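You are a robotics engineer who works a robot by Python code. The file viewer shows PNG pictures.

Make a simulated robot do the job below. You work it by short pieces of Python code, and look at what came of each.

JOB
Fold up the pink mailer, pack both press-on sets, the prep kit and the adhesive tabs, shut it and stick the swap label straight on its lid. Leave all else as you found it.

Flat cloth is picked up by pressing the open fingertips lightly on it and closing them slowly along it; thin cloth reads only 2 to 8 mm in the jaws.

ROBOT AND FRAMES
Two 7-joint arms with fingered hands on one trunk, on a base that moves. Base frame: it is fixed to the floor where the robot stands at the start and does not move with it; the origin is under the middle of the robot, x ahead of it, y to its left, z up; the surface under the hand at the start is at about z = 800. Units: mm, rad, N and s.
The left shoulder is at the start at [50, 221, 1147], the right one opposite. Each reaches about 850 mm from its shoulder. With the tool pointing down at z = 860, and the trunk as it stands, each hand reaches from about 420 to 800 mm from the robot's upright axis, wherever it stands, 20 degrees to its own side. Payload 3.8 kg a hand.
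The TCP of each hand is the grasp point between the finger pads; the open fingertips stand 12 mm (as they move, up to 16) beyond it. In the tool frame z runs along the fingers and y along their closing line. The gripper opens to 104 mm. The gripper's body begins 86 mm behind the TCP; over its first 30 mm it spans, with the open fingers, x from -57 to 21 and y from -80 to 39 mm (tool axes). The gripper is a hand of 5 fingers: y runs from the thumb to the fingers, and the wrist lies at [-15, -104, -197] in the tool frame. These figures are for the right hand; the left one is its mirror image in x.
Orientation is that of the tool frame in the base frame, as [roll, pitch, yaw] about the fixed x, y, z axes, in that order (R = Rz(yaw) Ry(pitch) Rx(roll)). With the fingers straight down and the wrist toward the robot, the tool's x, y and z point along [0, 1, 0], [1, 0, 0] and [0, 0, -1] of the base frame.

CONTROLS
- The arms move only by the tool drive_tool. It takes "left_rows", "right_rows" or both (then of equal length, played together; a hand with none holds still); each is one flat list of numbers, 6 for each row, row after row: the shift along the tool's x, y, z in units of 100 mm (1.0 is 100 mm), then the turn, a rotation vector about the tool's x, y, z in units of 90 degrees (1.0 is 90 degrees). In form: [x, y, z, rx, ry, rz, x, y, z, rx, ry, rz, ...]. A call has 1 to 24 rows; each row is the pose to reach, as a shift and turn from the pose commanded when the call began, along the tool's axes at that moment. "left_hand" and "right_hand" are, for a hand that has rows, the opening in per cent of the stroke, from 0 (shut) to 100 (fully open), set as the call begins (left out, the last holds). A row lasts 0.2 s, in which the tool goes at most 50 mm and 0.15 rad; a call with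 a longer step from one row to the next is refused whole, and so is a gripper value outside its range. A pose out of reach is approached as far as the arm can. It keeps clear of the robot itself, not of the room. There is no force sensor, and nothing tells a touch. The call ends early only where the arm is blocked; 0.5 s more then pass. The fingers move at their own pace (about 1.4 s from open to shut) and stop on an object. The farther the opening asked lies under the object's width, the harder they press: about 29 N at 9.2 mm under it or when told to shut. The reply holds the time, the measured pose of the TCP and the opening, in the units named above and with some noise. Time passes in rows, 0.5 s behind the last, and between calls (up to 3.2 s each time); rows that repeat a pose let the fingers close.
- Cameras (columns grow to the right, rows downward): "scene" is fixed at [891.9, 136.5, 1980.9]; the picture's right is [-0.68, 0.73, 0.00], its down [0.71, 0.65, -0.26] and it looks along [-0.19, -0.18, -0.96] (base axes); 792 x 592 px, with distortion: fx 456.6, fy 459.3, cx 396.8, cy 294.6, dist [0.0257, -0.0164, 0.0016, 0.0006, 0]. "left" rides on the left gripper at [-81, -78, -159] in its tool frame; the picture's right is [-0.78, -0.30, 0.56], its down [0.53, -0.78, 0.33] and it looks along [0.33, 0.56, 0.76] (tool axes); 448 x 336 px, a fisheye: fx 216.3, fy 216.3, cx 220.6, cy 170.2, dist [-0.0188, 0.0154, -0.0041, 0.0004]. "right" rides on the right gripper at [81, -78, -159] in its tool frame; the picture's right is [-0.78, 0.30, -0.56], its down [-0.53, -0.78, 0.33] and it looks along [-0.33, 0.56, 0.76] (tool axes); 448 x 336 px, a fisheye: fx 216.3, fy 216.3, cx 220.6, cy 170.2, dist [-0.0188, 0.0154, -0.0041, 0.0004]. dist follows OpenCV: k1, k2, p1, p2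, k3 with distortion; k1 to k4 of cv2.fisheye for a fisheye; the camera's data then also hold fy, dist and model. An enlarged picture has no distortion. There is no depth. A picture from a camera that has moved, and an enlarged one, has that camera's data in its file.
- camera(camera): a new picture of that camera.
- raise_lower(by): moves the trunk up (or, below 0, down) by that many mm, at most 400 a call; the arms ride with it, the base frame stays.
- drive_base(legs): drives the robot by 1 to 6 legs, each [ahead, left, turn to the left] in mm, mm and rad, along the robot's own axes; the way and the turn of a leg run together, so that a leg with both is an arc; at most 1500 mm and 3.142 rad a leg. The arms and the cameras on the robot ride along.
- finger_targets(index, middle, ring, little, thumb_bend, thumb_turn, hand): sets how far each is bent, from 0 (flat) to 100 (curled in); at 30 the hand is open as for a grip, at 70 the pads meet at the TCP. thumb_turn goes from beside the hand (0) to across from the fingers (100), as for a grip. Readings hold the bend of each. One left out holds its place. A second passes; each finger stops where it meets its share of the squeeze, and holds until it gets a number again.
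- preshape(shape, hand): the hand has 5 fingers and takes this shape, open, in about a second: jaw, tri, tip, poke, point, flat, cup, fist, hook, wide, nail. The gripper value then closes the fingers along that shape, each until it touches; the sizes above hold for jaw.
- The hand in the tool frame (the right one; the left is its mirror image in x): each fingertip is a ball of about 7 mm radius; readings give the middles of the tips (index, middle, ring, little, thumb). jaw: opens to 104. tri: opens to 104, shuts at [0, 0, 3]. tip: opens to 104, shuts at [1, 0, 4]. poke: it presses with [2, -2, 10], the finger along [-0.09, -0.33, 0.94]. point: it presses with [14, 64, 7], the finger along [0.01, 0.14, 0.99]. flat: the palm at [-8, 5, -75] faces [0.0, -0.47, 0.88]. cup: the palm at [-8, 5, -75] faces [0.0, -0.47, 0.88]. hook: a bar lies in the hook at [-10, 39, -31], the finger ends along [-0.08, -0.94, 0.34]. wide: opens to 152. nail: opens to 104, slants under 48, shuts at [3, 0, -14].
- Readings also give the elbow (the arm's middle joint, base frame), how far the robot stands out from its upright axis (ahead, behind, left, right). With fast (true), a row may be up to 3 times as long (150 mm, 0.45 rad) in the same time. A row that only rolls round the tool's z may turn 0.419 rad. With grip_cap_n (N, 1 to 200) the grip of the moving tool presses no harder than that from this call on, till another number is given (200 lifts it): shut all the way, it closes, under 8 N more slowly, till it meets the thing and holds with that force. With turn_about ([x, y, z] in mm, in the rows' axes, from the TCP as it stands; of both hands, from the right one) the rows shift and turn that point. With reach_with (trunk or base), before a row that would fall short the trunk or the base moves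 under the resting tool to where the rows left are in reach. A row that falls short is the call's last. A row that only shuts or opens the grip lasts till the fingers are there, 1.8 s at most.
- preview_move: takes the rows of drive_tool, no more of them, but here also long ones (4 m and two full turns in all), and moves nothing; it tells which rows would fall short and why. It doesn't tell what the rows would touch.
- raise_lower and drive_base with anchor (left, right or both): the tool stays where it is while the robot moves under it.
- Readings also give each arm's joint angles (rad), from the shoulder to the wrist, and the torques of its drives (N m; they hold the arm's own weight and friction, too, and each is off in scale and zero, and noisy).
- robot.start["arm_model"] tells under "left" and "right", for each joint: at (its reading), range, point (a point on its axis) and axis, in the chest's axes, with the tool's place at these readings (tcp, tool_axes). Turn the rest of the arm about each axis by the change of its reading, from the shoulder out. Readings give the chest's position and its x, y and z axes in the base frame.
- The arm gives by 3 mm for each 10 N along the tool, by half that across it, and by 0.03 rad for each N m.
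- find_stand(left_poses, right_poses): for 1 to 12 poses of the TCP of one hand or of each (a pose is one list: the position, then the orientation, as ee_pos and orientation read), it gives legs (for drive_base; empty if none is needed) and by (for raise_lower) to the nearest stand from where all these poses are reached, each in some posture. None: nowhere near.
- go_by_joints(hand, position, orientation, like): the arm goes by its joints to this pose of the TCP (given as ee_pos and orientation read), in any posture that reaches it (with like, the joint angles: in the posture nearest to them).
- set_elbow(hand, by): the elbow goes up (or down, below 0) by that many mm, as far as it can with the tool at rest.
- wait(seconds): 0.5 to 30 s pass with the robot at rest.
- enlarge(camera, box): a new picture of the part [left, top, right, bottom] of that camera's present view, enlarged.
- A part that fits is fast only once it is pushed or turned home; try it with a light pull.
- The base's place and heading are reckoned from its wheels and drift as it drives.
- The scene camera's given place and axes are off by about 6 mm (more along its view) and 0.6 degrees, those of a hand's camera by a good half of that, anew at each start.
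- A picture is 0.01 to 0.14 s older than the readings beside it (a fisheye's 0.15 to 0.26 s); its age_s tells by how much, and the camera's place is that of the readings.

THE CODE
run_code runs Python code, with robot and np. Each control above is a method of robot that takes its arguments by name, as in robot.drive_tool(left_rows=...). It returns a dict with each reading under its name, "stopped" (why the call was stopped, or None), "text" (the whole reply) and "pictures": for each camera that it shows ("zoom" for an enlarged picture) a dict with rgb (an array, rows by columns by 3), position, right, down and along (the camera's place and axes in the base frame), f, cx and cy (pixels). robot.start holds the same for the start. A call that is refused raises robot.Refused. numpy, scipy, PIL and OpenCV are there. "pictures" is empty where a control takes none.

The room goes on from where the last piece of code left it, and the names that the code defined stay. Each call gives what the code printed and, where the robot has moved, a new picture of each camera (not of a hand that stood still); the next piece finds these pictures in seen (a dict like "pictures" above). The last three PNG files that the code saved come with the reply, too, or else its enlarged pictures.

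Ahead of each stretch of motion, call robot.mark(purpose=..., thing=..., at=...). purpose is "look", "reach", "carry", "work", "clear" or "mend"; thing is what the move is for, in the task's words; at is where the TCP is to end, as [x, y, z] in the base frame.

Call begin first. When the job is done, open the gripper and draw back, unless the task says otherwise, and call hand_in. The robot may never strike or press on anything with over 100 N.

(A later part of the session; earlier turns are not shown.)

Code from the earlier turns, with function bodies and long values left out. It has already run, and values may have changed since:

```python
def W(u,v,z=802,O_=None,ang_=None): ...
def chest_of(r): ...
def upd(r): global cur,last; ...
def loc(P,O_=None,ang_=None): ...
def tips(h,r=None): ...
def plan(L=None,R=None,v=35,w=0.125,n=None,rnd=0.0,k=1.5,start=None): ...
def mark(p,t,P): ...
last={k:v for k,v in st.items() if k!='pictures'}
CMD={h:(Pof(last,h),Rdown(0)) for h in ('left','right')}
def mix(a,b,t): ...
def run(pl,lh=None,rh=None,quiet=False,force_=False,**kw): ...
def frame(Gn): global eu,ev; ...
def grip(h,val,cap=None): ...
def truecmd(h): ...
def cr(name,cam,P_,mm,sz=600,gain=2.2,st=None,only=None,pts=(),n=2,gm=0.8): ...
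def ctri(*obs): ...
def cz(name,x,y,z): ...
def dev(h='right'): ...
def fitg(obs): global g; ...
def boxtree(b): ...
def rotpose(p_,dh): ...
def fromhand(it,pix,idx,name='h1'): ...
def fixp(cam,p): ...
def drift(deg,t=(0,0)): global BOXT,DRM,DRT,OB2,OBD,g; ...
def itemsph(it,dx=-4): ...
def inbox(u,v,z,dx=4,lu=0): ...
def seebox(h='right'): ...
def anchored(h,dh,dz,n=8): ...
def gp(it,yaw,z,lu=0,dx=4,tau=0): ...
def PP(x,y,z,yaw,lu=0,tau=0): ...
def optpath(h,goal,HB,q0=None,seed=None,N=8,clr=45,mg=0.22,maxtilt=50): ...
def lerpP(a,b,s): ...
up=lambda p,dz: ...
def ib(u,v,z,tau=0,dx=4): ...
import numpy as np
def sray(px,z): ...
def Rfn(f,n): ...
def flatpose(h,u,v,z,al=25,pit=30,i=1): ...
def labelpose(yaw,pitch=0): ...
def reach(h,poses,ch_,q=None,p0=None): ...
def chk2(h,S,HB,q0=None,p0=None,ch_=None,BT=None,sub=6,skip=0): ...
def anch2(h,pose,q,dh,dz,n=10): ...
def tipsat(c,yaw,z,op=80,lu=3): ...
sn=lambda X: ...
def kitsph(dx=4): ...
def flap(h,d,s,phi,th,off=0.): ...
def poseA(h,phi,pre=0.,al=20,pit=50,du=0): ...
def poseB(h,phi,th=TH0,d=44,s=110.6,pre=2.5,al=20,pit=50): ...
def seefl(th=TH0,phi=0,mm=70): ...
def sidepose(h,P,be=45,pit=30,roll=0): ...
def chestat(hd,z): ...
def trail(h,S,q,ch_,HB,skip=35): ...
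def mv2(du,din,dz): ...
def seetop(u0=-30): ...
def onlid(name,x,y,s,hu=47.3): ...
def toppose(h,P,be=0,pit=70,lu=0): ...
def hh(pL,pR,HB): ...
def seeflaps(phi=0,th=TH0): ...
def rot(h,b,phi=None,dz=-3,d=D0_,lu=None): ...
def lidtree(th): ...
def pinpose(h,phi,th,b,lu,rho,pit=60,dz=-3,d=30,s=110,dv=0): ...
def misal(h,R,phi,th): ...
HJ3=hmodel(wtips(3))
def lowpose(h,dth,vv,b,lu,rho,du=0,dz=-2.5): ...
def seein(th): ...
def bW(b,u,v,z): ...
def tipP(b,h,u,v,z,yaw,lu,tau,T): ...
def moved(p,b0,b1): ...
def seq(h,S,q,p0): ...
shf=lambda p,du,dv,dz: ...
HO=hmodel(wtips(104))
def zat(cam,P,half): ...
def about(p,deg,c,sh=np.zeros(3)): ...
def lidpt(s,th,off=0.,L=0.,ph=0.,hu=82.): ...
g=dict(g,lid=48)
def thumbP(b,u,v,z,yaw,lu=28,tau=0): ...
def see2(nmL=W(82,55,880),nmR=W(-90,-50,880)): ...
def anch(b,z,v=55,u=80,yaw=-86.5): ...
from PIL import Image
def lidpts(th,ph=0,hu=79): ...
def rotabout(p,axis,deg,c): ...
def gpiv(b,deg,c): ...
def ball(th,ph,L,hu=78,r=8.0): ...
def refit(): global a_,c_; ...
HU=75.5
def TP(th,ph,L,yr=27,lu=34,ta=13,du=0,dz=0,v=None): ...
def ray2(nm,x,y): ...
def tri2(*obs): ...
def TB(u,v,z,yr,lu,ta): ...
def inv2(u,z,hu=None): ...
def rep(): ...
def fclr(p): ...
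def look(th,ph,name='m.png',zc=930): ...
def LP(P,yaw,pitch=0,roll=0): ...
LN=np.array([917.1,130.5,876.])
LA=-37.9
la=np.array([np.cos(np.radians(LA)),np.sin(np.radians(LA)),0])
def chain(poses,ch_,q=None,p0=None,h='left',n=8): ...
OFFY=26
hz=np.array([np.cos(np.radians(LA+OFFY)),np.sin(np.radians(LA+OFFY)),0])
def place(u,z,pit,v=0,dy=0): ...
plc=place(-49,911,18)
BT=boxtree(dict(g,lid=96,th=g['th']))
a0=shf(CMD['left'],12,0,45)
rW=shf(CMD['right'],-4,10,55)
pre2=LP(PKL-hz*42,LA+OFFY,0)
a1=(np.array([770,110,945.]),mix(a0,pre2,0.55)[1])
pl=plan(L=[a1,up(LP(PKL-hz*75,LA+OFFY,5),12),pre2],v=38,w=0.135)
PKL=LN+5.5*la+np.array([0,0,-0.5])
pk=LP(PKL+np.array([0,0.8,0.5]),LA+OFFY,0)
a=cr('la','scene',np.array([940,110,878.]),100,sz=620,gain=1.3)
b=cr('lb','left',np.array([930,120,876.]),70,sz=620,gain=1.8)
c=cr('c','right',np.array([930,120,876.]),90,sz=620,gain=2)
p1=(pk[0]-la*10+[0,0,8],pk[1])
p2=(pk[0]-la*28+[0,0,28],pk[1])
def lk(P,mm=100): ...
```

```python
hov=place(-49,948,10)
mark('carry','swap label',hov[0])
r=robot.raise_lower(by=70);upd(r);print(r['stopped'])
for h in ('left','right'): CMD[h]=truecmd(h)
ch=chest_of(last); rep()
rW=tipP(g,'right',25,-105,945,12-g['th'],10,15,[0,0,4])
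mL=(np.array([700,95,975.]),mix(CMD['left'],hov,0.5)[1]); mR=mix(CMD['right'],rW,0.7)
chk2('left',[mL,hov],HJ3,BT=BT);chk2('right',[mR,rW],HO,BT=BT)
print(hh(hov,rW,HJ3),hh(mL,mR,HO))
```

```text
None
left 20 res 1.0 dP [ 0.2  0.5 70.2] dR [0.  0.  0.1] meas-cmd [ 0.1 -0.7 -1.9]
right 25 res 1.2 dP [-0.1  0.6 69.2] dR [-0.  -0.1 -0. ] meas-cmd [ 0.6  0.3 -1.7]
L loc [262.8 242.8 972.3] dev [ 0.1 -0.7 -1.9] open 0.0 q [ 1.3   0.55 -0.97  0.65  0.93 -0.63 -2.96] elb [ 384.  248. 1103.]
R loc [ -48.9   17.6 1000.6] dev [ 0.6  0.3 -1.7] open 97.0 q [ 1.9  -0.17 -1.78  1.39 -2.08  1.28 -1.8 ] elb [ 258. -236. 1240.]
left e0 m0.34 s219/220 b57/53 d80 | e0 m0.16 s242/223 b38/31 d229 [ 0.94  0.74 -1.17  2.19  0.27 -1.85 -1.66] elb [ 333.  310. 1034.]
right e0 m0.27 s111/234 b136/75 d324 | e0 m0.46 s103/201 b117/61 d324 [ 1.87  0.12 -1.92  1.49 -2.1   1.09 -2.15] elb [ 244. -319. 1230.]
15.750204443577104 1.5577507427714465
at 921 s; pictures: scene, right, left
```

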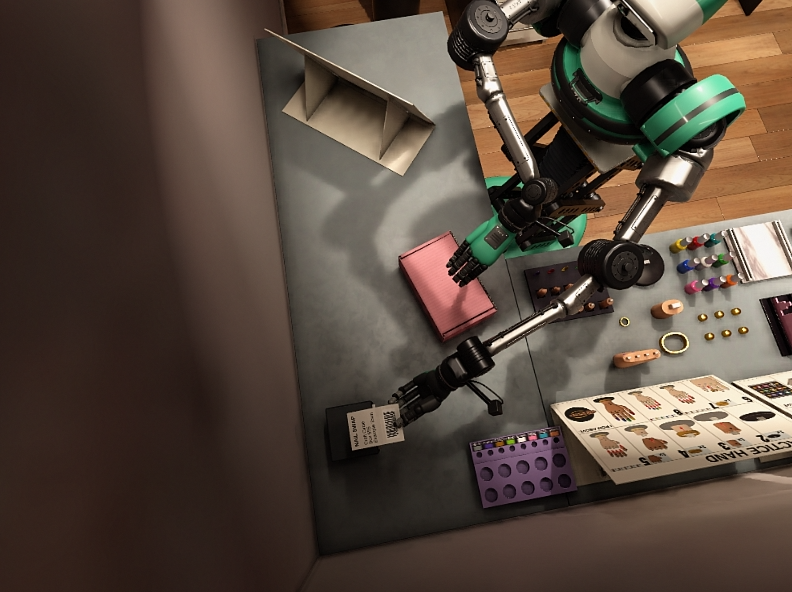

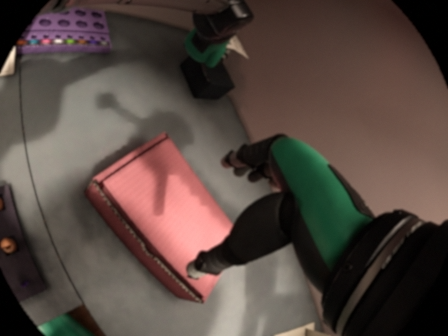

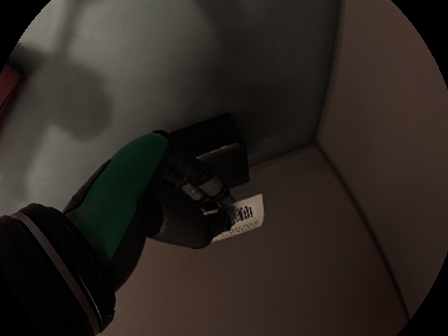

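```python
res=[]
qR=np.array(last['right_joint angles'])
for ya in (-30,-15,0,20,40,60):
  for lu_ in (-10,0,12):
    for ta in (0,15,28):
        w_=tipP(g,'right',50,-100,930,ya-g['th'],lu_,ta,[0,0,4]); pn=tipP(g,'right',44,0,886,ya-g['th'],lu_,ta,[0,0,4])
        d=min(hh(hov,w_,HJ3),hh(plc,pn,HJ3))
        if d>30:
            o=chain([w_,pn],ch,h='right',n=4)
            res.append((round(d),ya,lu_,ta,o[0][:2],o[1][:2]))
for x in sorted(res,reverse=True):
    if x[4][0]<1 and x[5][0]<1 and min(x[4][1],x[5][1])>0.08: print(x)
```

```text
(56, 20, -10, 0, (0.0, 0.21), (0.0, 0.13))
(51, 0, -10, 0, (0.0, 0.34), (0.0, 0.12))
(47, 20, 0, 0, (0.0, 0.37), (0.0, 0.29))
(43, 0, 0, 0, (0.0, 0.34), (0.0, 0.22))
(41, -15, 0, 0, (0.0, 0.32), (0.0, 0.13))
at 921 s; pictures: none, as the robot has not moved
```

```python
def RPs(u,v,z,ya=20,lu_=-3,ta=0): return tipP(g,'right',u,v,z,ya-g['th'],lu_,ta,[0,0,4])
rW=RPs(55,-100,935)
SL=[(np.array([800,125,975.]),mix(CMD['left'],hov,0.25)[1]),(np.array([670,90,972.]),mix(CMD['left'],hov,0.6)[1]),hov]
SR=[(W(10,-70,985),mix(CMD['right'],rW,0.55)[1]),up(rW,8),rW]
p0L,p0R=CMD['left'],CMD['right'];o=[]
for a_,b_ in zip(SL,SR):
    o+= [round(hh(mix(p0L,a_,t),mix(p0R,b_,t),HO if len(o)<3 else HJ3)) for t in (0.33,0.66,1)]; p0L,p0R=a_,b_
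print(o); chk2('right',SR,HJ3,BT=BT)
if min(o)>15:
    run(plan(L=SL,R=SR,v=30,w=0.1),rh=0)
    robot.wait(seconds=0.5)
    lk(W(0,0,920),120)
```

```text
[91, 86, 96, 82, 52, 42, 26, 39, 72]
right e0 m0.30 s106/205 b155/97 d360 | e0 m0.33 s61/173 b112/55 d331 | e0 m0.33 s55/171 b104/47 d329 [ 1.69  0.22 -1.73  1.25 -1.74  0.86 -2.67] elb [ 237. -347. 1184.]
L loc [-49.    0.3 949.2] dev [0.  0.3 1.2] open 0.0 q [ 0.93  0.73 -1.15  2.2   0.27 -1.86 -1.68] elb [ 332.  310. 1027.]
R loc [ 55.8 -99.8 940. ] dev [0.6 0.2 1. ] open 29.7 q [ 1.64  0.23 -1.63  1.25 -1.8   0.92 -2.69] elb [ 238. -352. 1167.]
at 926 s; pictures: scene, right, left, m.png
```

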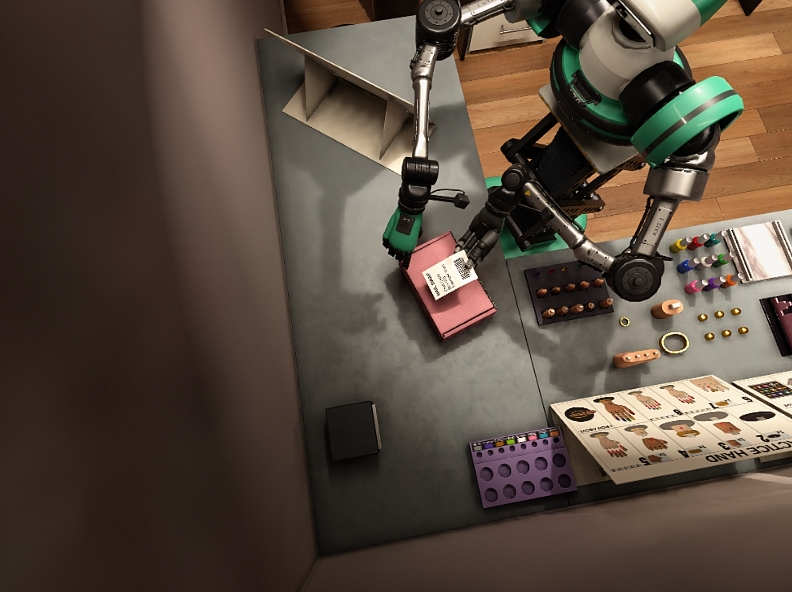

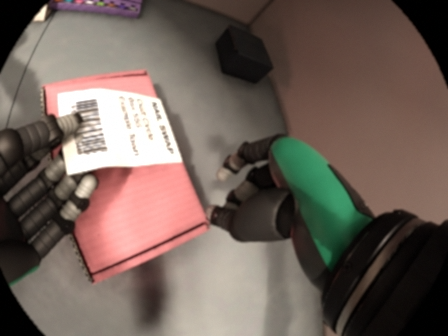

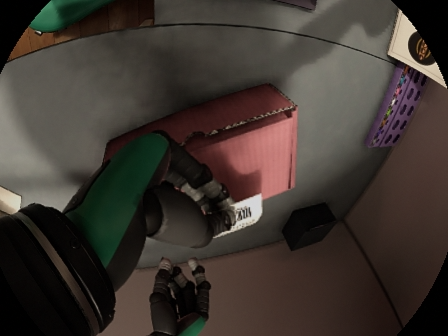

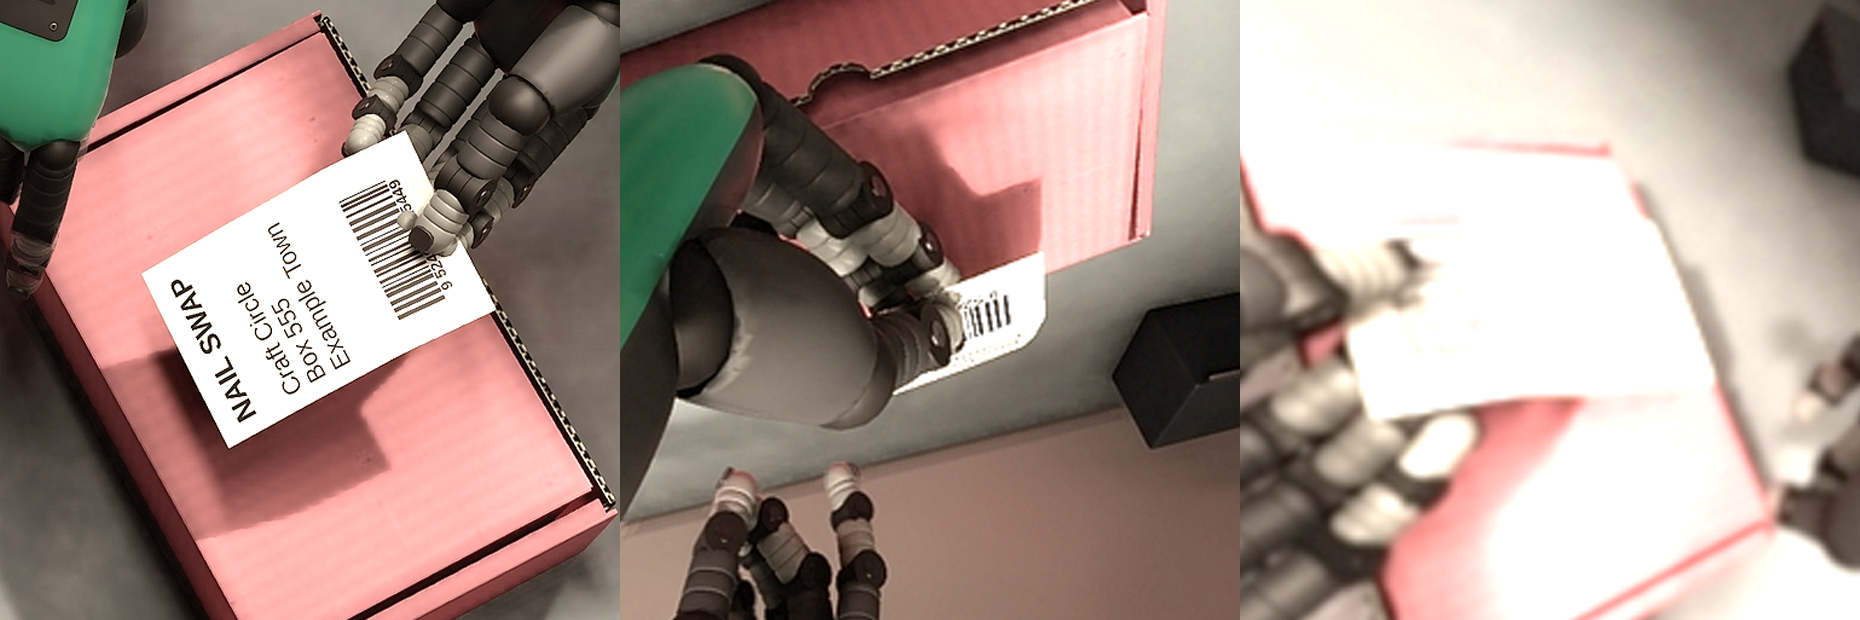

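```python
r=robot.camera(camera='scene');print(r.get('right_opening'),last['right_opening'],last['right_fingertips'],last['right_bend'])
a=cr('la','scene',W(0,0,900),150,sz=900,gain=0.9)
c=cr('lc','right',W(0,-10,905),135,sz=900,gain=0.9)
Image.fromarray(np.hstack([a,c])).save('m.png')
```

```text
None 29.7 [[6.0, 57.3, 3.4], [-11.1, 3.0, 3.6], [-26.9, 4.2, -0.4], [-42.0, 5.9, -12.1], [0.0, -15.3, 3.8]] [32.0, 71.0, 71.0, 71.0, 64.0, 100.0]
at 927 s; pictures: m.png
```

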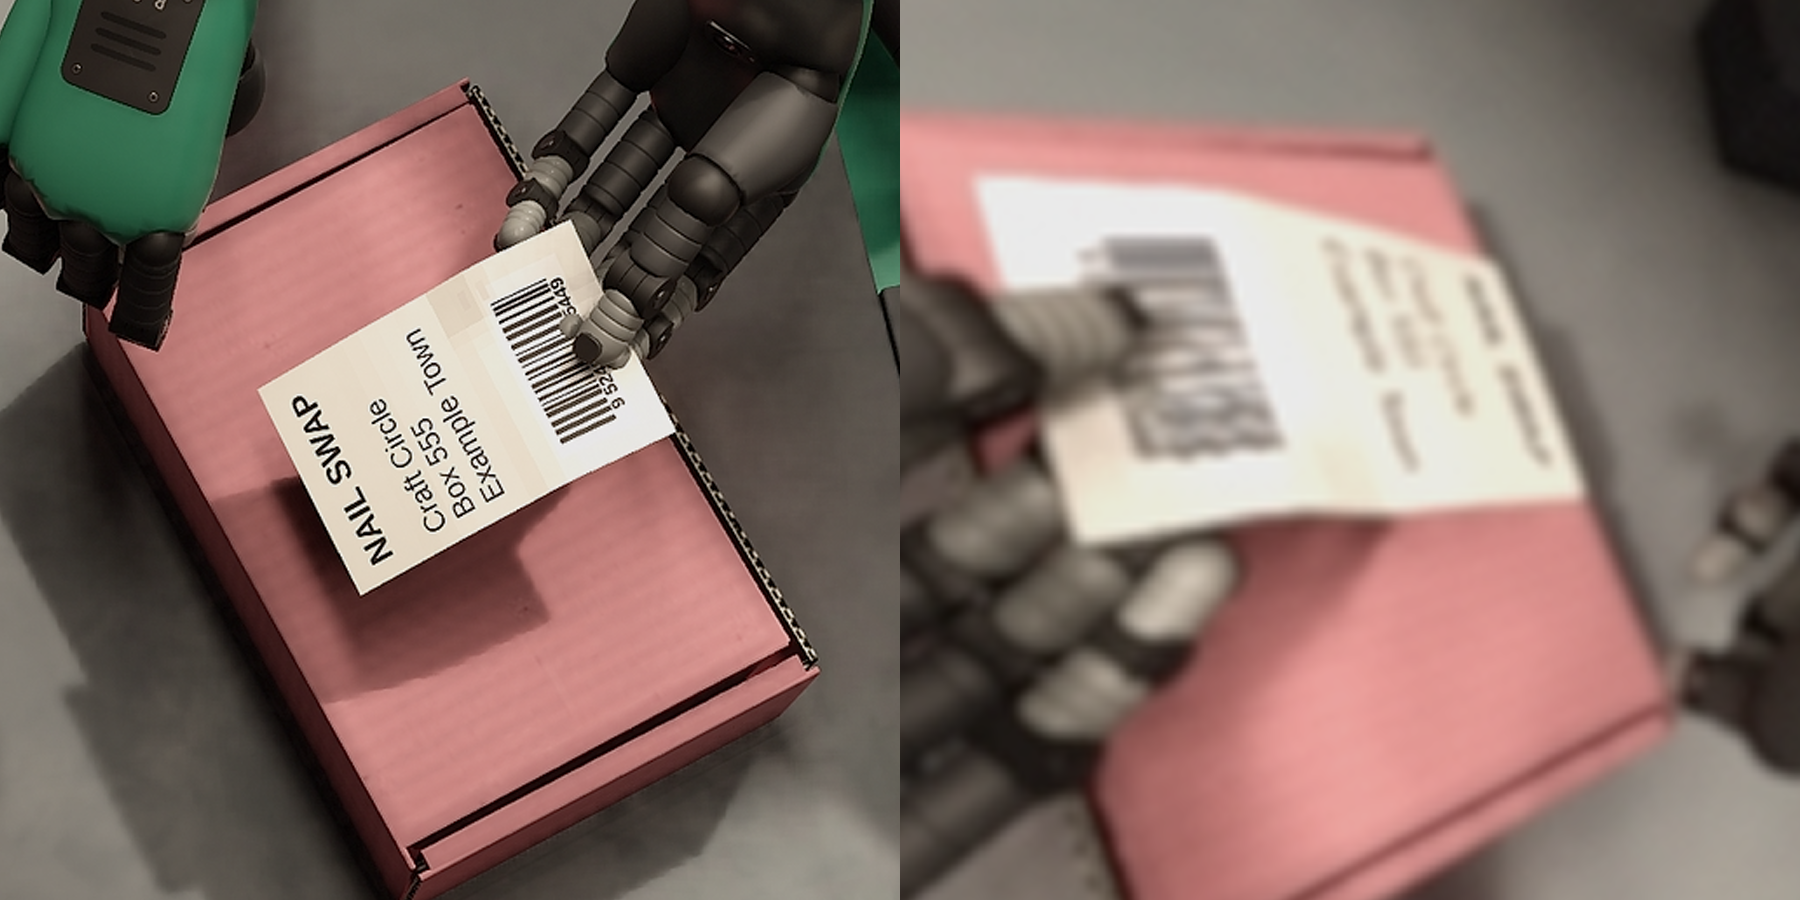

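```python
cs={'NR':(('la',571,220),('lc',1078-900,545)),'NL':(('la',674,433),('lc',972-900,175)),'FR':(('la',258,389),('lc',1585-900,497)),'FL':(('la',361,595),('lc',1500-900,266))}
LC={}
for k,o in cs.items():
    P_,e_=ctri(*o);LC[k]=loc(P_);print(k,np.round(LC[k],1),e_)
lid={k:loc(cz('la',x,y,877.5)) for k,(x,y) in {'fl':(790,641),'rl':(412,850),'fr':(470,103),'ridgeFR':(467,78),'ridgeFL':(819,669),'h1':(105,335)}.items()}
for k,v_ in lid.items(): print(k,np.round(v_,1))
an=lambda a,b:np.degrees(np.arctan2(b[1]-a[1],b[0]-a[0]))
print('label',an(LC['NR'],LC['FR']),an(LC['NL'],LC['FL']),an(LC['NR'],LC['NL'])-90,an(LC['FR'],LC['FL'])-90)
print('lid',an(lid['fl'],lid['rl']),an(lid['fr'],lid['fl'])-90,an(lid['h1'],lid['rl'])-90)
print(np.round([loc(t) for t in tips('left')]))
```

```text
NR [-57.  -37.4 957.2] [0.5, 0.5]
NL [-54.1  38.2 949.2] [0.3, 0.3]
FR [ 51.1 -42.9 920.1] [0.6, 0.6]
FL [ 54.6  33.4 920.1] [1.0, 1.0]
fl [-74.2 104.9 877.5]
rl [ 71.6 109.5 877.5]
fr [ -72.3 -112.4  877.5]
ridgeFR [ -75.9 -121.1  877.5]
ridgeFL [-77.9 117.6 877.5]
h1 [ 79.6 -94.5 877.5]
label -2.9291808034138684 -2.5293293770210727 -2.145727140331516 -2.64915622462145
lid 1.8009866061893078 0.49027345946149126 2.2622884003351516
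[[-48.   8. 947.]
 [-42.  -7. 946.]
 [-37. -25. 946.]
 [-41. -43. 947.]
 [-45.   2. 958.]]
at 927 s; pictures: none, as the robot has not moved
```

```python
pl1=place(-43,928,16,v=-3.2,dy=4.0); pl2=place(-42,909,18,v=-3.2,dy=4.0)
chk2('left',[pl1,pl2],HJ3,BT=BT)
rA=RPs(44,-45,915)
print(hh(pl2,rA,HJ3),hh(pl2,RPs(44,0,886),HJ3))
o=chain([pl1,pl2],ch)
if max(x[0] for x in o)<1:
    mark('carry','swap label',pl2[0])
    run(plan(L=[pl1,pl2],R=[mix(CMD['right'],RPs(50,-75,925),0.6),RPs(50,-75,925)],v=9,w=0.06),rh=12)
    robot.wait(seconds=0.5)
    print(last['right_fingertips'])
    a=cr('la','scene',W(0,0,890),150,sz=900,gain=0.9)
    c=cr('lc','right',W(0,-10,890),125,sz=900,gain=0.9)
    Image.fromarray(np.hstack([a,c])).save('m.png')
```

```text
left e0 m0.08 s221/201 b24/14 d368 | e0 m0.09 s220/200 b8/-3 d364 [ 0.93  0.63 -1.16  2.03  0.33 -1.9  -1.69] elb [ 336.  283. 1017.]
54.14353406347615 43.46529478404338
L loc [-43.   -3.9 914.7] dev [-1.  -0.7  5.7] open 0.0 q [ 0.93  0.64 -1.14  2.04  0.36 -1.9  -1.7 ] elb [ 337.  281. 1017.]
R loc [ 50.8 -75.  929.1] dev [ 0.6 -0.   0.1] open 14.0 q [ 1.62  0.16 -1.64  1.19 -1.82  0.91 -2.66] elb [ 246. -330. 1162.]
[[5.9, 12.8, 4.0], [-10.9, 13.6, 3.3], [-28.1, 14.4, 0.7], [-43.4, 16.4, -11.7], [0.3, -14.1, 3.1]]
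at 930 s; pictures: scene, right, left, m.png
```

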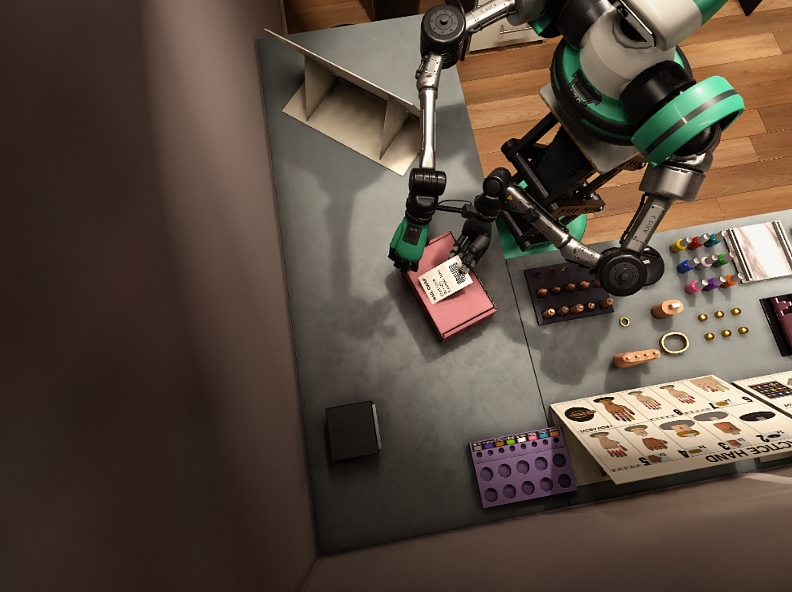

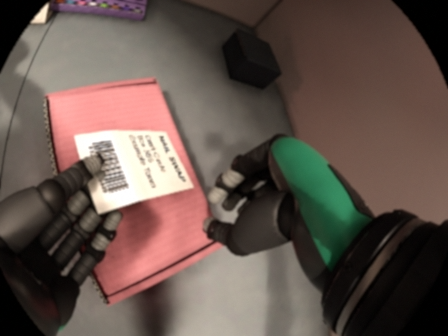

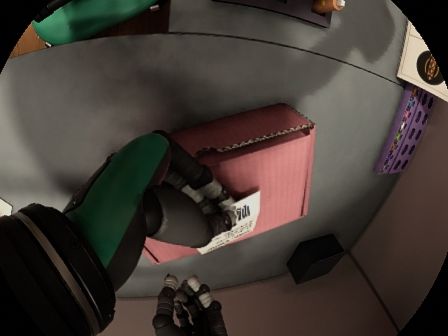

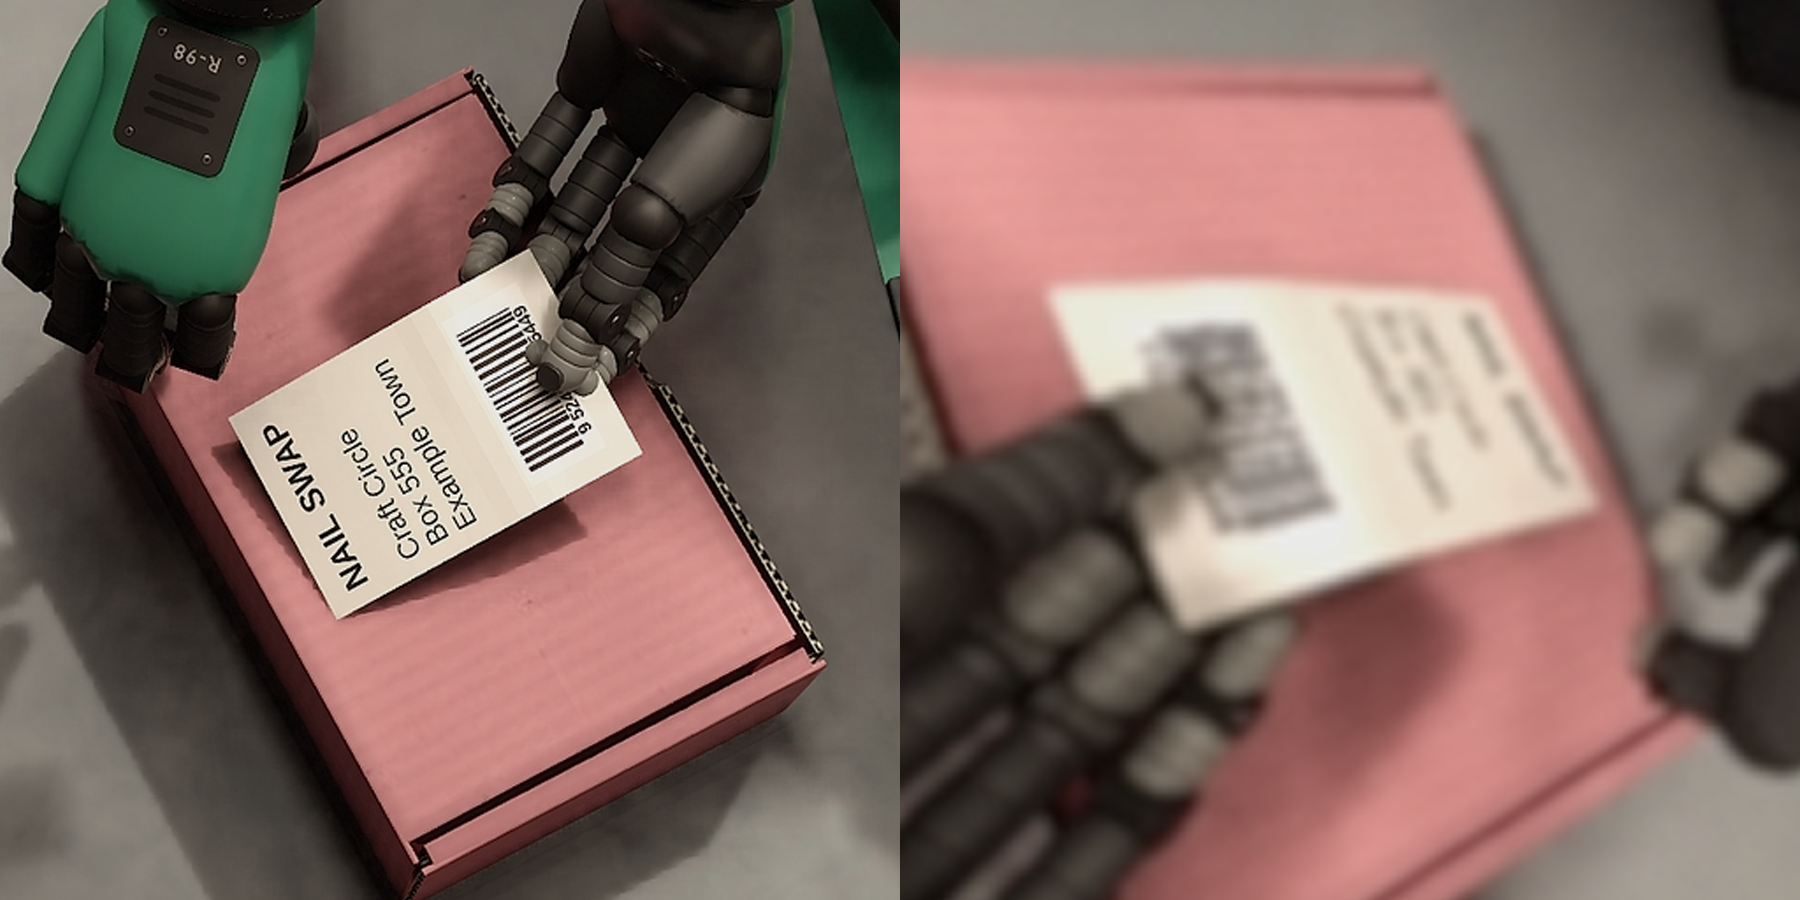

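```python
cs={'NR':(('la',531,248),('lc',1190-900,635)),'NL':(('la',642,454),('lc',1047-900,286)),'FR':(('la',228,417),('lc',1600-900,509)),'FL':(('la',336,618),('lc',1490-900,296))}
for k,o in cs.items():
    P_,e_=ctri(*o);LC[k]=loc(P_);print(k,np.round(LC[k],1),e_)
lid={k:loc(cz('la',x,y,877.5)) for k,(x,y) in {'fl':(795,634),'rl':(415,846),'fr':(473,92),'ridgeFR':(470,68),'ridgeFL':(825,662),'h1':(150,415)}.items()}
for k,v_ in lid.items(): print(k,np.round(v_,1))
print('label',an(LC['NR'],LC['FR']),an(LC['NL'],LC['FL']),an(LC['NR'],LC['NL'])-90,an(LC['FR'],LC['FL'])-90)
print('lid',an(lid['fl'],lid['rl']),an(lid['fr'],lid['fl'])-90,an(lid['h1'],lid['rl'])-90)
```

```text
NR [-47.4 -43.1 921.3] [2.3, 2.3]
NL [-49.1  33.8 910.8] [0.7, 0.7]
FR [ 60.2 -45.3 887.7] [1.2, 1.2]
FL [ 58.9  30.7 877.9] [0.6, 0.6]
fl [-73.8 104.8 877.5]
rl [ 71.8 109.9 877.5]
fr [ -72.1 -112.2  877.5]
ridgeFR [ -75.5 -120.5  877.5]
ridgeFL [-77.8 117.5 877.5]
h1 [ 80.9 -59.4 877.5]
label -1.1649669281945103 -1.6765366863391418 1.2322873974773643 0.9391195368911553
lid 2.012970927283776 0.46390025757230546 3.063979817007535
at 930 s; pictures: none, as the robot has not moved
```

```python
SR=[RPs(43,-30,915),RPs(42,-8,900),RPs(42,-8,888),RPs(42,-8,878.5)]
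mark('work','swap label: press its far end onto the lid',SR[-1][0])
pL=up(CMD['left'],6)
run(plan(L=[pL]*4,R=SR,v=14,w=0.06),rh=0,grip_cap_n=None) if False else run(plan(L=[pL]*4,R=SR,v=14,w=0.06),rh=0)
robot.wait(seconds=0.5)
print(last['right_fingertips'],np.round([loc(t) for t in tips('right')]))
a=cr('la','scene',W(0,0,890),150,sz=900,gain=0.9)
c=cr('lc','right',W(0,-10,890),110,sz=900,gain=0.9)
Image.fromarray(np.hstack([a,c])).save('m.png')
```

```text
L loc [-43.1  -4.1 916.1] dev [-1.1 -0.9  1.1] open 0.0 q [ 0.94  0.64 -1.14  2.04  0.36 -1.91 -1.7 ] elb [ 336.  282. 1019.]
R loc [ 43.7  -7.  889.8] dev [1.5 1.  7.3] open 0.3 q [ 1.53 -0.09 -1.64  0.92 -1.88  0.86 -2.67] elb [ 256. -257. 1134.]
[[7.1, 3.8, 4.5], [-8.9, 1.7, 3.4], [-28.1, 3.9, 0.8], [-41.8, 6.2, -12.0], [0.1, 0.6, 0.3]] [[ 42.   1. 885.]
 [ 51. -13. 886.]
 [ 65. -26. 888.]
 [ 76. -35. 900.]
 [ 44.  -6. 889.]]
at 934 s; pictures: scene, right, m.png
```

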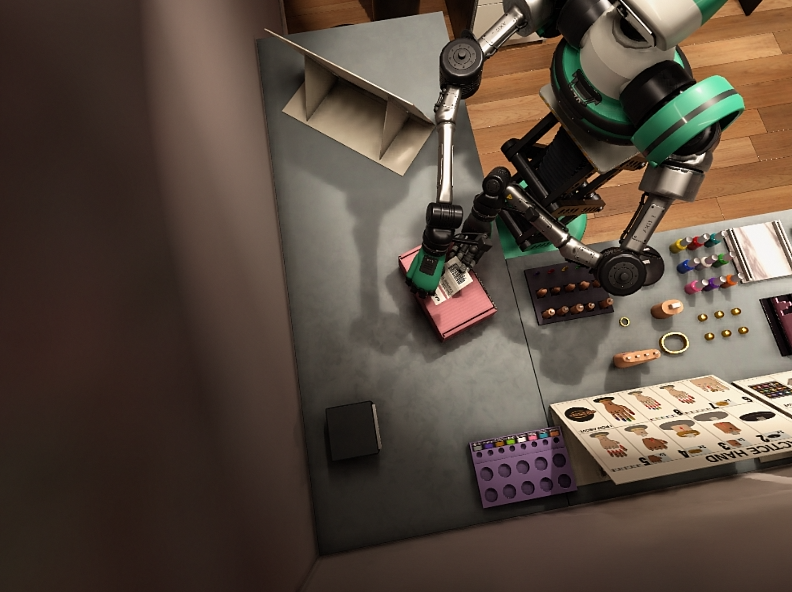

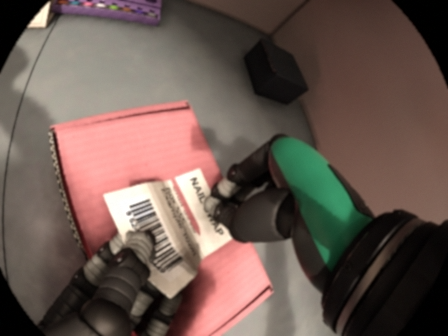

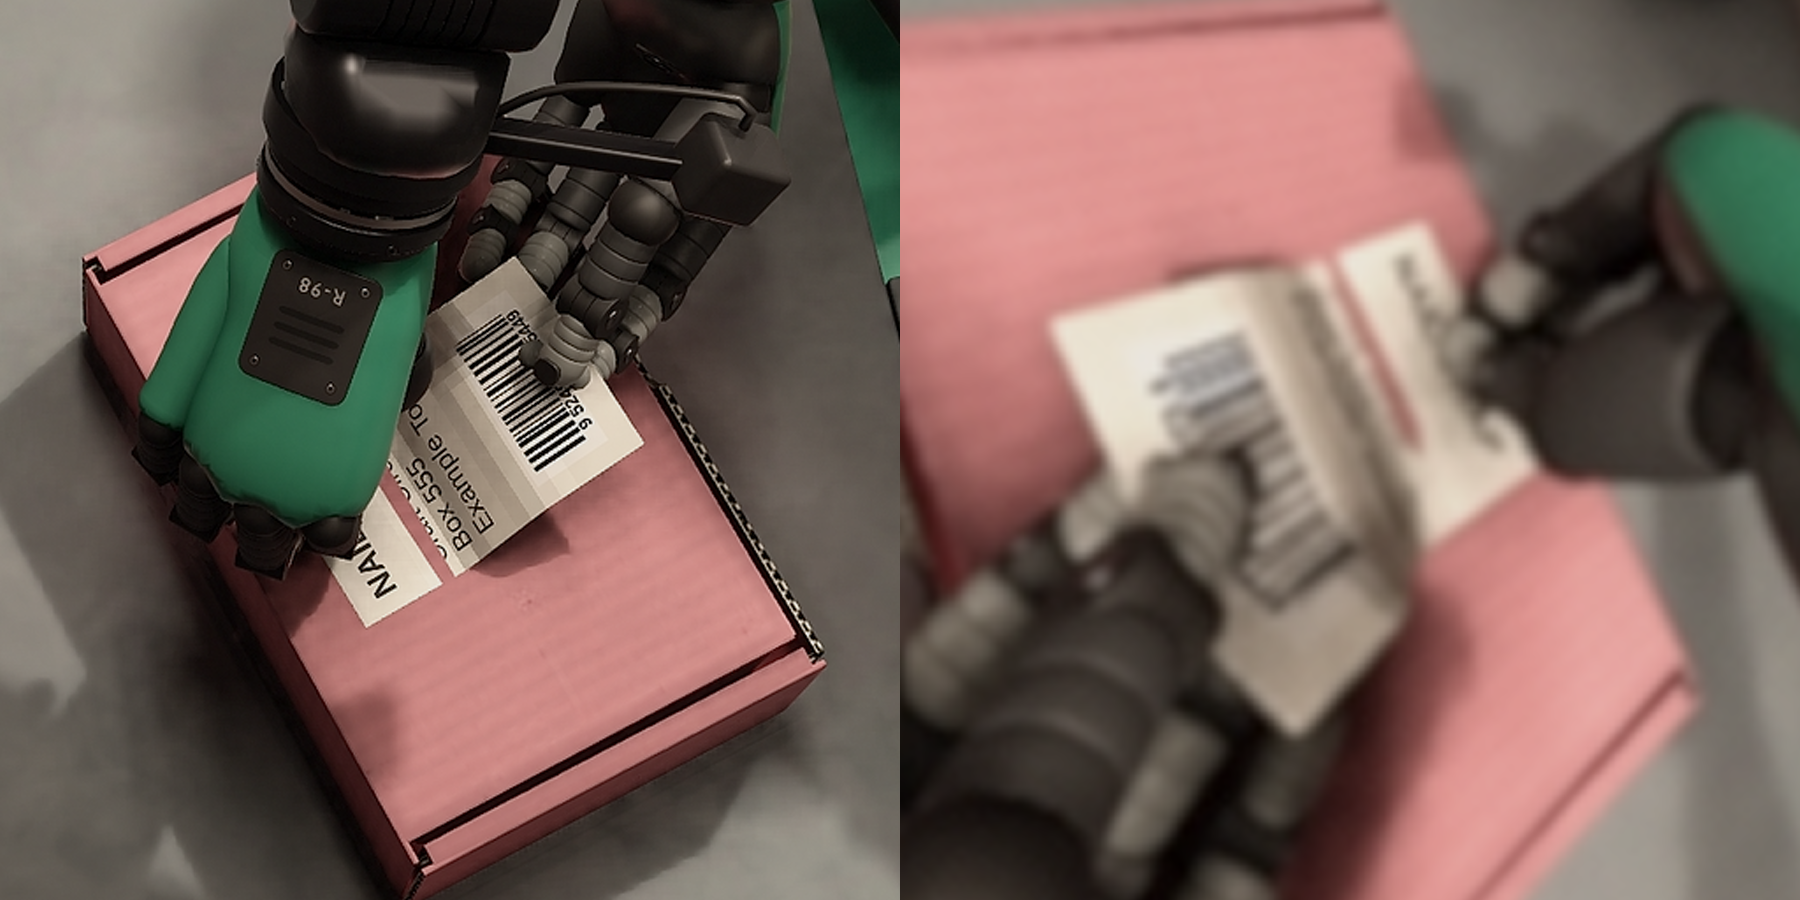

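```python
e1=loc(cz('la',366,628,877.8));e2=loc(cz('la',441,583,877.8));e3=loc(cz('lc',1420-900,222,877.8));e4=loc(cz('lc',1540-900,470,877.8));print(e1,e2,e3,e4,an(e2,e1),an(e4,e3)-90)
p0=CMD['left']
SL=[up(p0,3),shf(p0,-4,0,5),shf(p0,-25,-3,6),shf(p0,-50,-4,8)]
chk2('left',SL,HJ3,BT=BT)
mark('clear','swap label',SL[-1][0])
run(plan(L=SL[:1]*2,v=5),lh=20,quiet=True)
run(plan(L=SL[1:],v=11))
robot.wait(seconds=0.5)
a=cr('la','scene',W(0,0,890),150,sz=900,gain=0.9)
c=cr('lc','right',W(-10,-10,890),110,sz=900,gain=0.9)
Image.fromarray(np.hstack([a,c])).save('m.png')
```

```text
[ 51.35  38.57 877.8 ] [ 21.92  36.37 877.8 ] [ 49.41  38.53 877.8 ] [ 53.21 -39.86 877.8 ] 4.272010895516678 2.776624820497389
left e0 m0.10 s219/199 b14/3 d365 | e0 m0.09 s219/199 b17/6 d366 | e0 m0.05 s221/201 b19/8 d372 | e0 m0.00 s228/205 b20/9 d392 [ 0.89  0.67 -1.17  2.2   0.34 -2.01 -1.62] elb [ 327.  296. 1017.]
L loc [-92.4  -6.  924. ] dev [-0.4  1.2  1. ] open 20.4 q [ 0.9   0.68 -1.18  2.21  0.35 -2.01 -1.61] elb [ 332.  296. 1016.]
R loc [ 44.   -7.5 889.8] dev [1.8 0.5 7.3] open 0.3 q [ 1.52 -0.09 -1.64  0.92 -1.88  0.86 -2.67] elb [ 258. -259. 1134.]
at 939 s; pictures: scene, left, m.png
```

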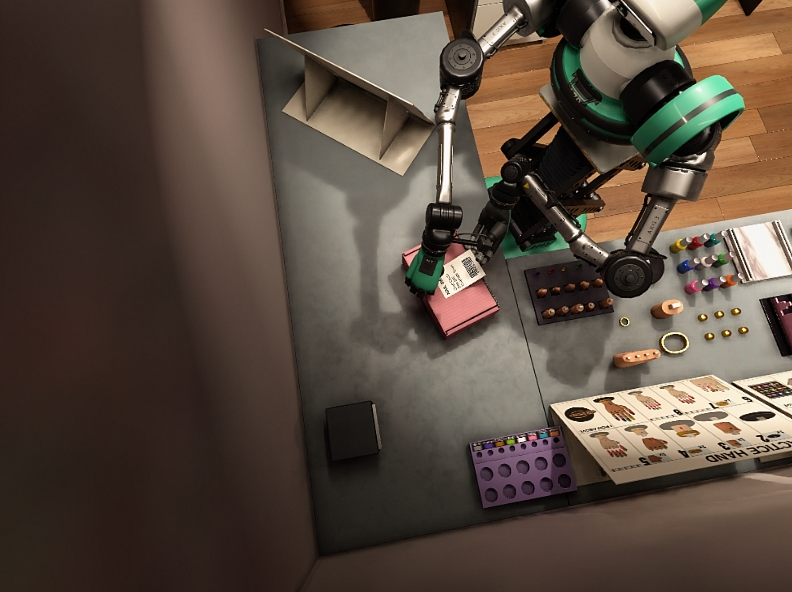

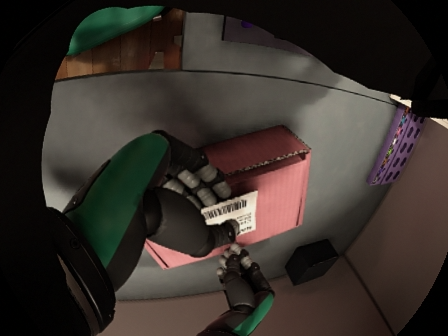

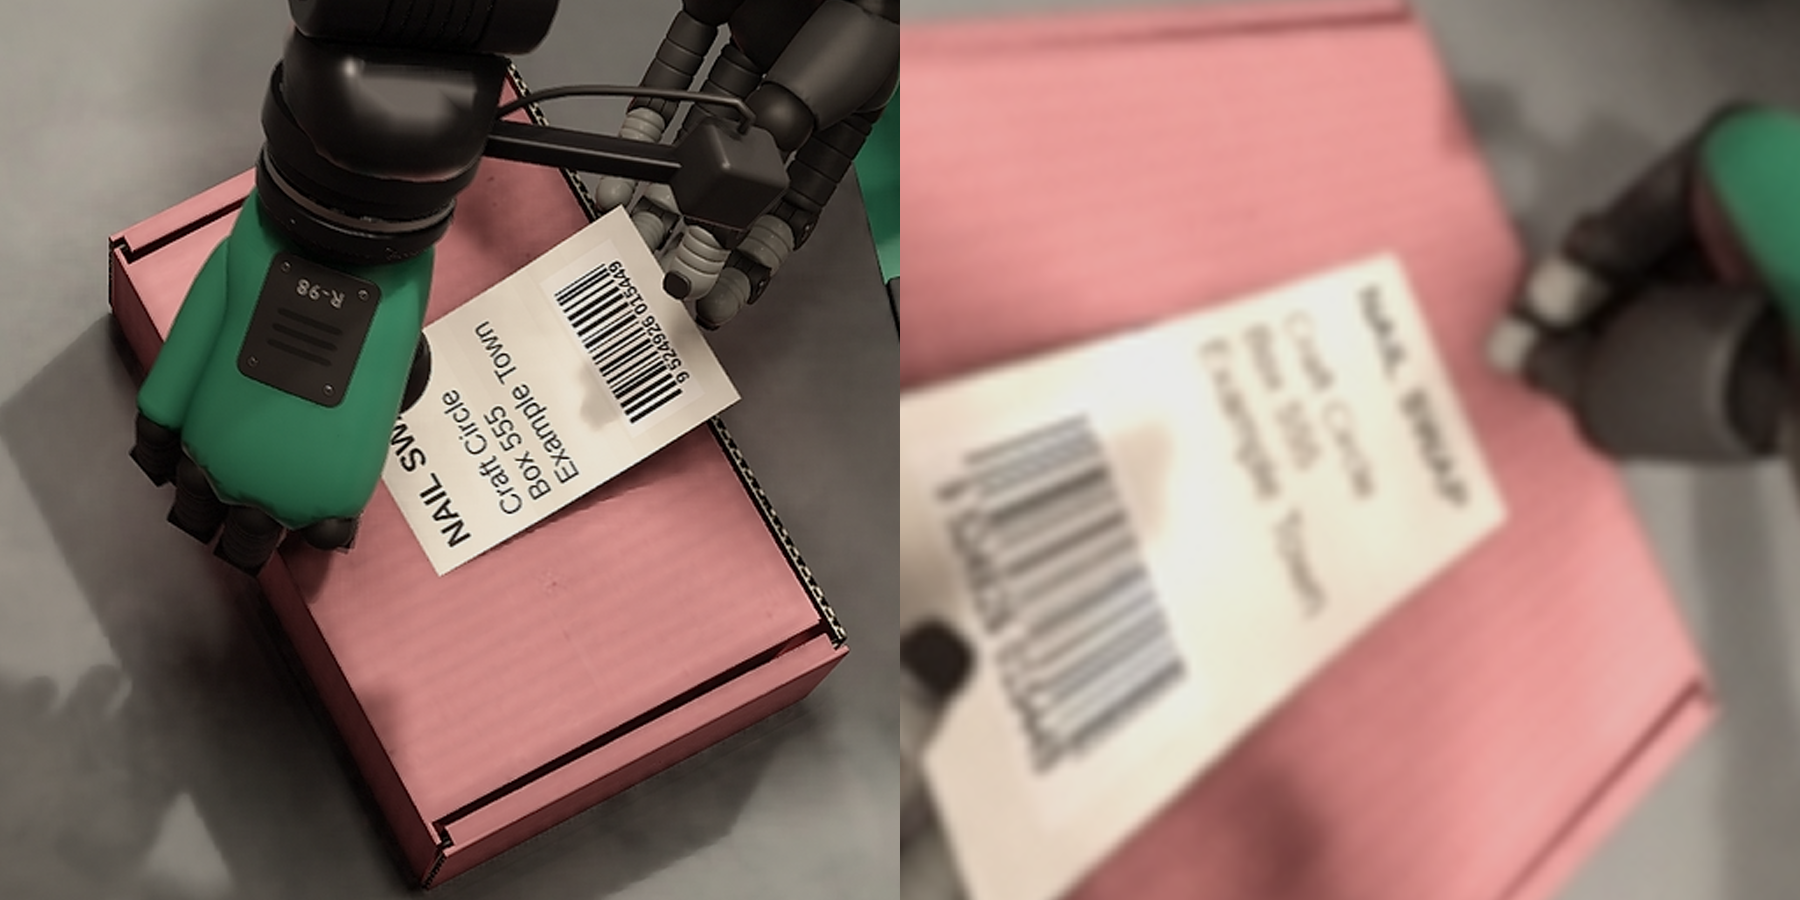

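```python
cs={'NR':(('la',622,206),('lc',925-900,765)),'FL':(('la',441,576),('lc',1395-900,253))}
print(np.round([loc(t) for t in tips('left')]))
a=cr('lb','left',W(-70,-5,905),65,sz=900,gain=1.3)
c=cr('ld','right',W(-70,-5,905),75,sz=900,gain=1.0)
Image.fromarray(np.hstack([a,c])).save('m.png')
P1=cz('la',110,238,878);P2=cz('la',849,651,878);P3=cz('la',446,875,878)
print(loc(P1),loc(P2),loc(P3))
print('FL',loc(cz('la',441,576,878)),loc(cz('lc',1395-900,253,878)),'FR',loc(cz('lc',1506-900,517,878)))
```

```text
[[-97.   2. 907.]
 [-89. -13. 905.]
 [-85. -31. 903.]
 [-88. -49. 902.]
 [-85.  -4. 941.]]
[  63.97 -121.48  878.  ] [-86.61 117.95 878.  ] [ 67.49 122.9  878.  ]
FL [ 20.81  34.31 878.  ] [ 24.44  31.57 878.  ] FR [ 24.72 -44.64 878.  ]
at 939 s; pictures: m.png
```

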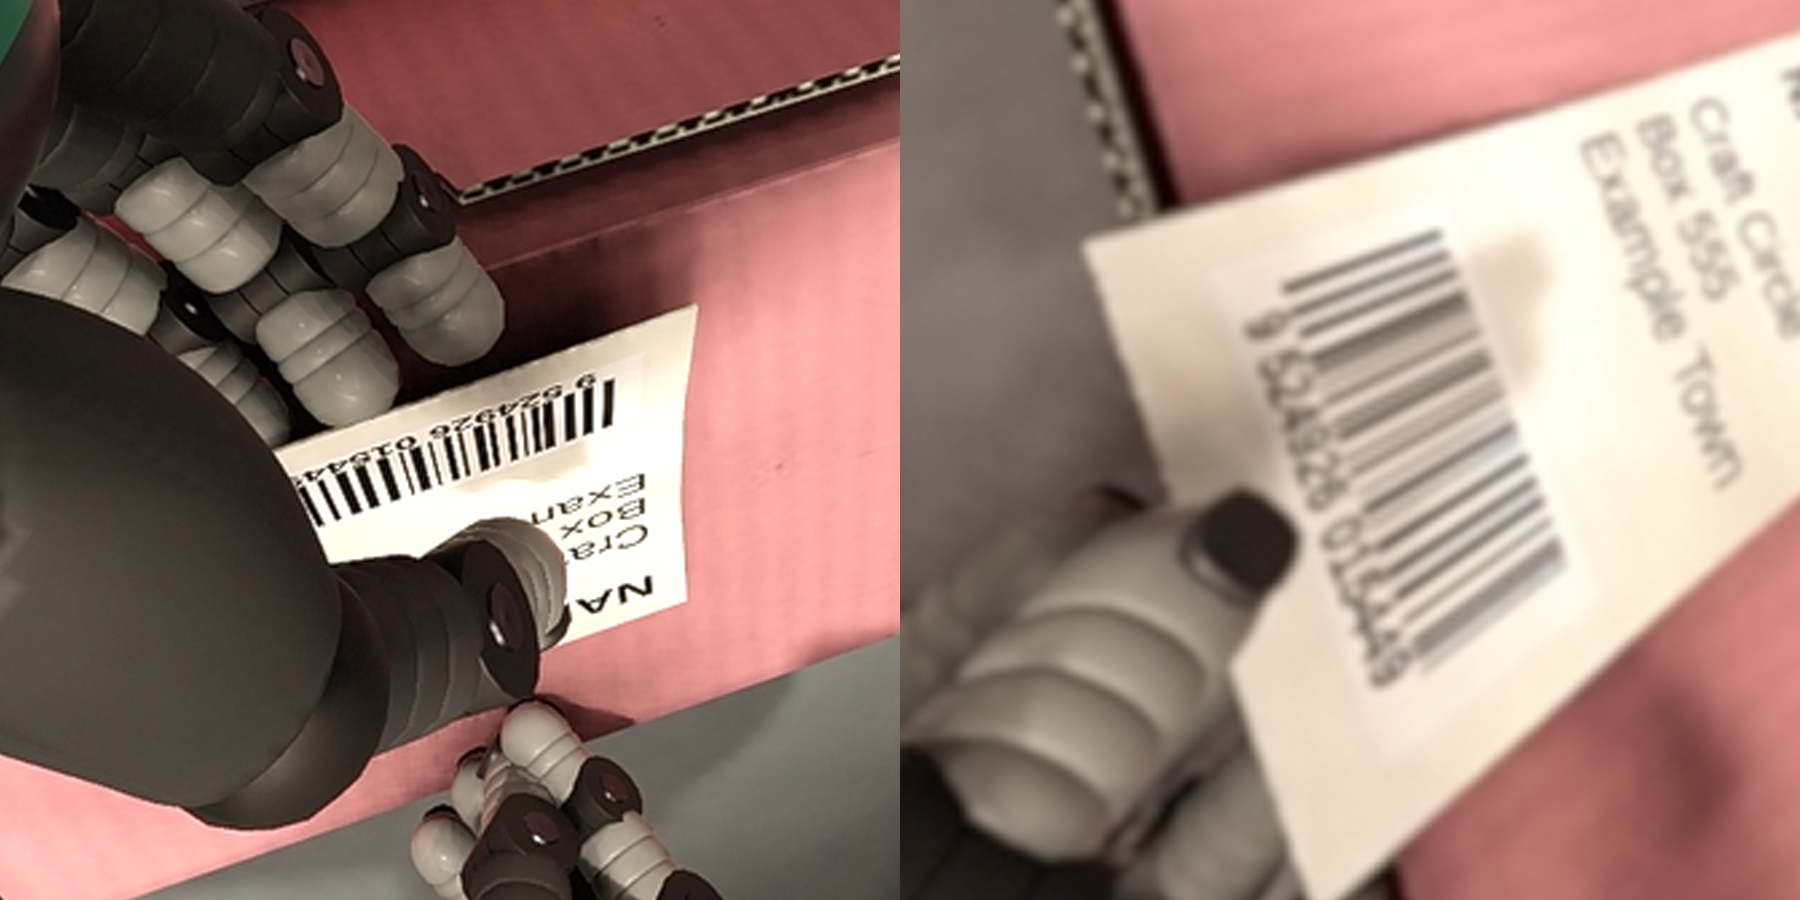

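```python
fitg([((75.5,-119.5),P1),((-76.5,119.5),P2),((75.5,119.5),P3)]);frame(g);print(g['x'],g['y'],g['th'])
BT=boxtree(dict(g,lid=96))
p0=CMD['left']
SL=[shf(p0,0,0,4),shf(p0,12,1,4),shf(p0,26,2,4)]
rU=up(CMD['right'],28)
mark('mend','swap label: slide it back to the middle of the lid',SL[-1][0])
run(plan(L=SL,R=[rU]*3,v=8))
robot.wait(seconds=0.5)
def lk2():
    a=cr('la','scene',W(0,0,890),140,sz=620,gain=0.9)
    b=cr('lb','left',W(-25,0,895),85,sz=620,gain=1.2)
    c=cr('lc','right',W(0,-5,890),100,sz=620,gain=0.9)
    Image.fromarray(np.hstack([a,b,c])).save('m.png')
lk2()
```

```text
dth -0.18 moved [-10.   0.] res [2.1 1.9 4. ]
559.3680420888857 12.01531883765772 -20.496330072411716
L loc [-57.4  -6.1 927. ] dev [-1.4 -0.6  0. ] open 20.7 q [ 0.93  0.66 -1.16  2.13  0.37 -1.97 -1.65] elb [ 333.  290. 1020.]
R loc [ 51.3  -8.3 909.4] dev [-1.  -0.4 -1.1] open 0.3 q [ 1.57 -0.07 -1.63  0.96 -1.87  0.9  -2.66] elb [ 258. -262. 1148.]
at 943 s; pictures: scene, right, left, m.png
```

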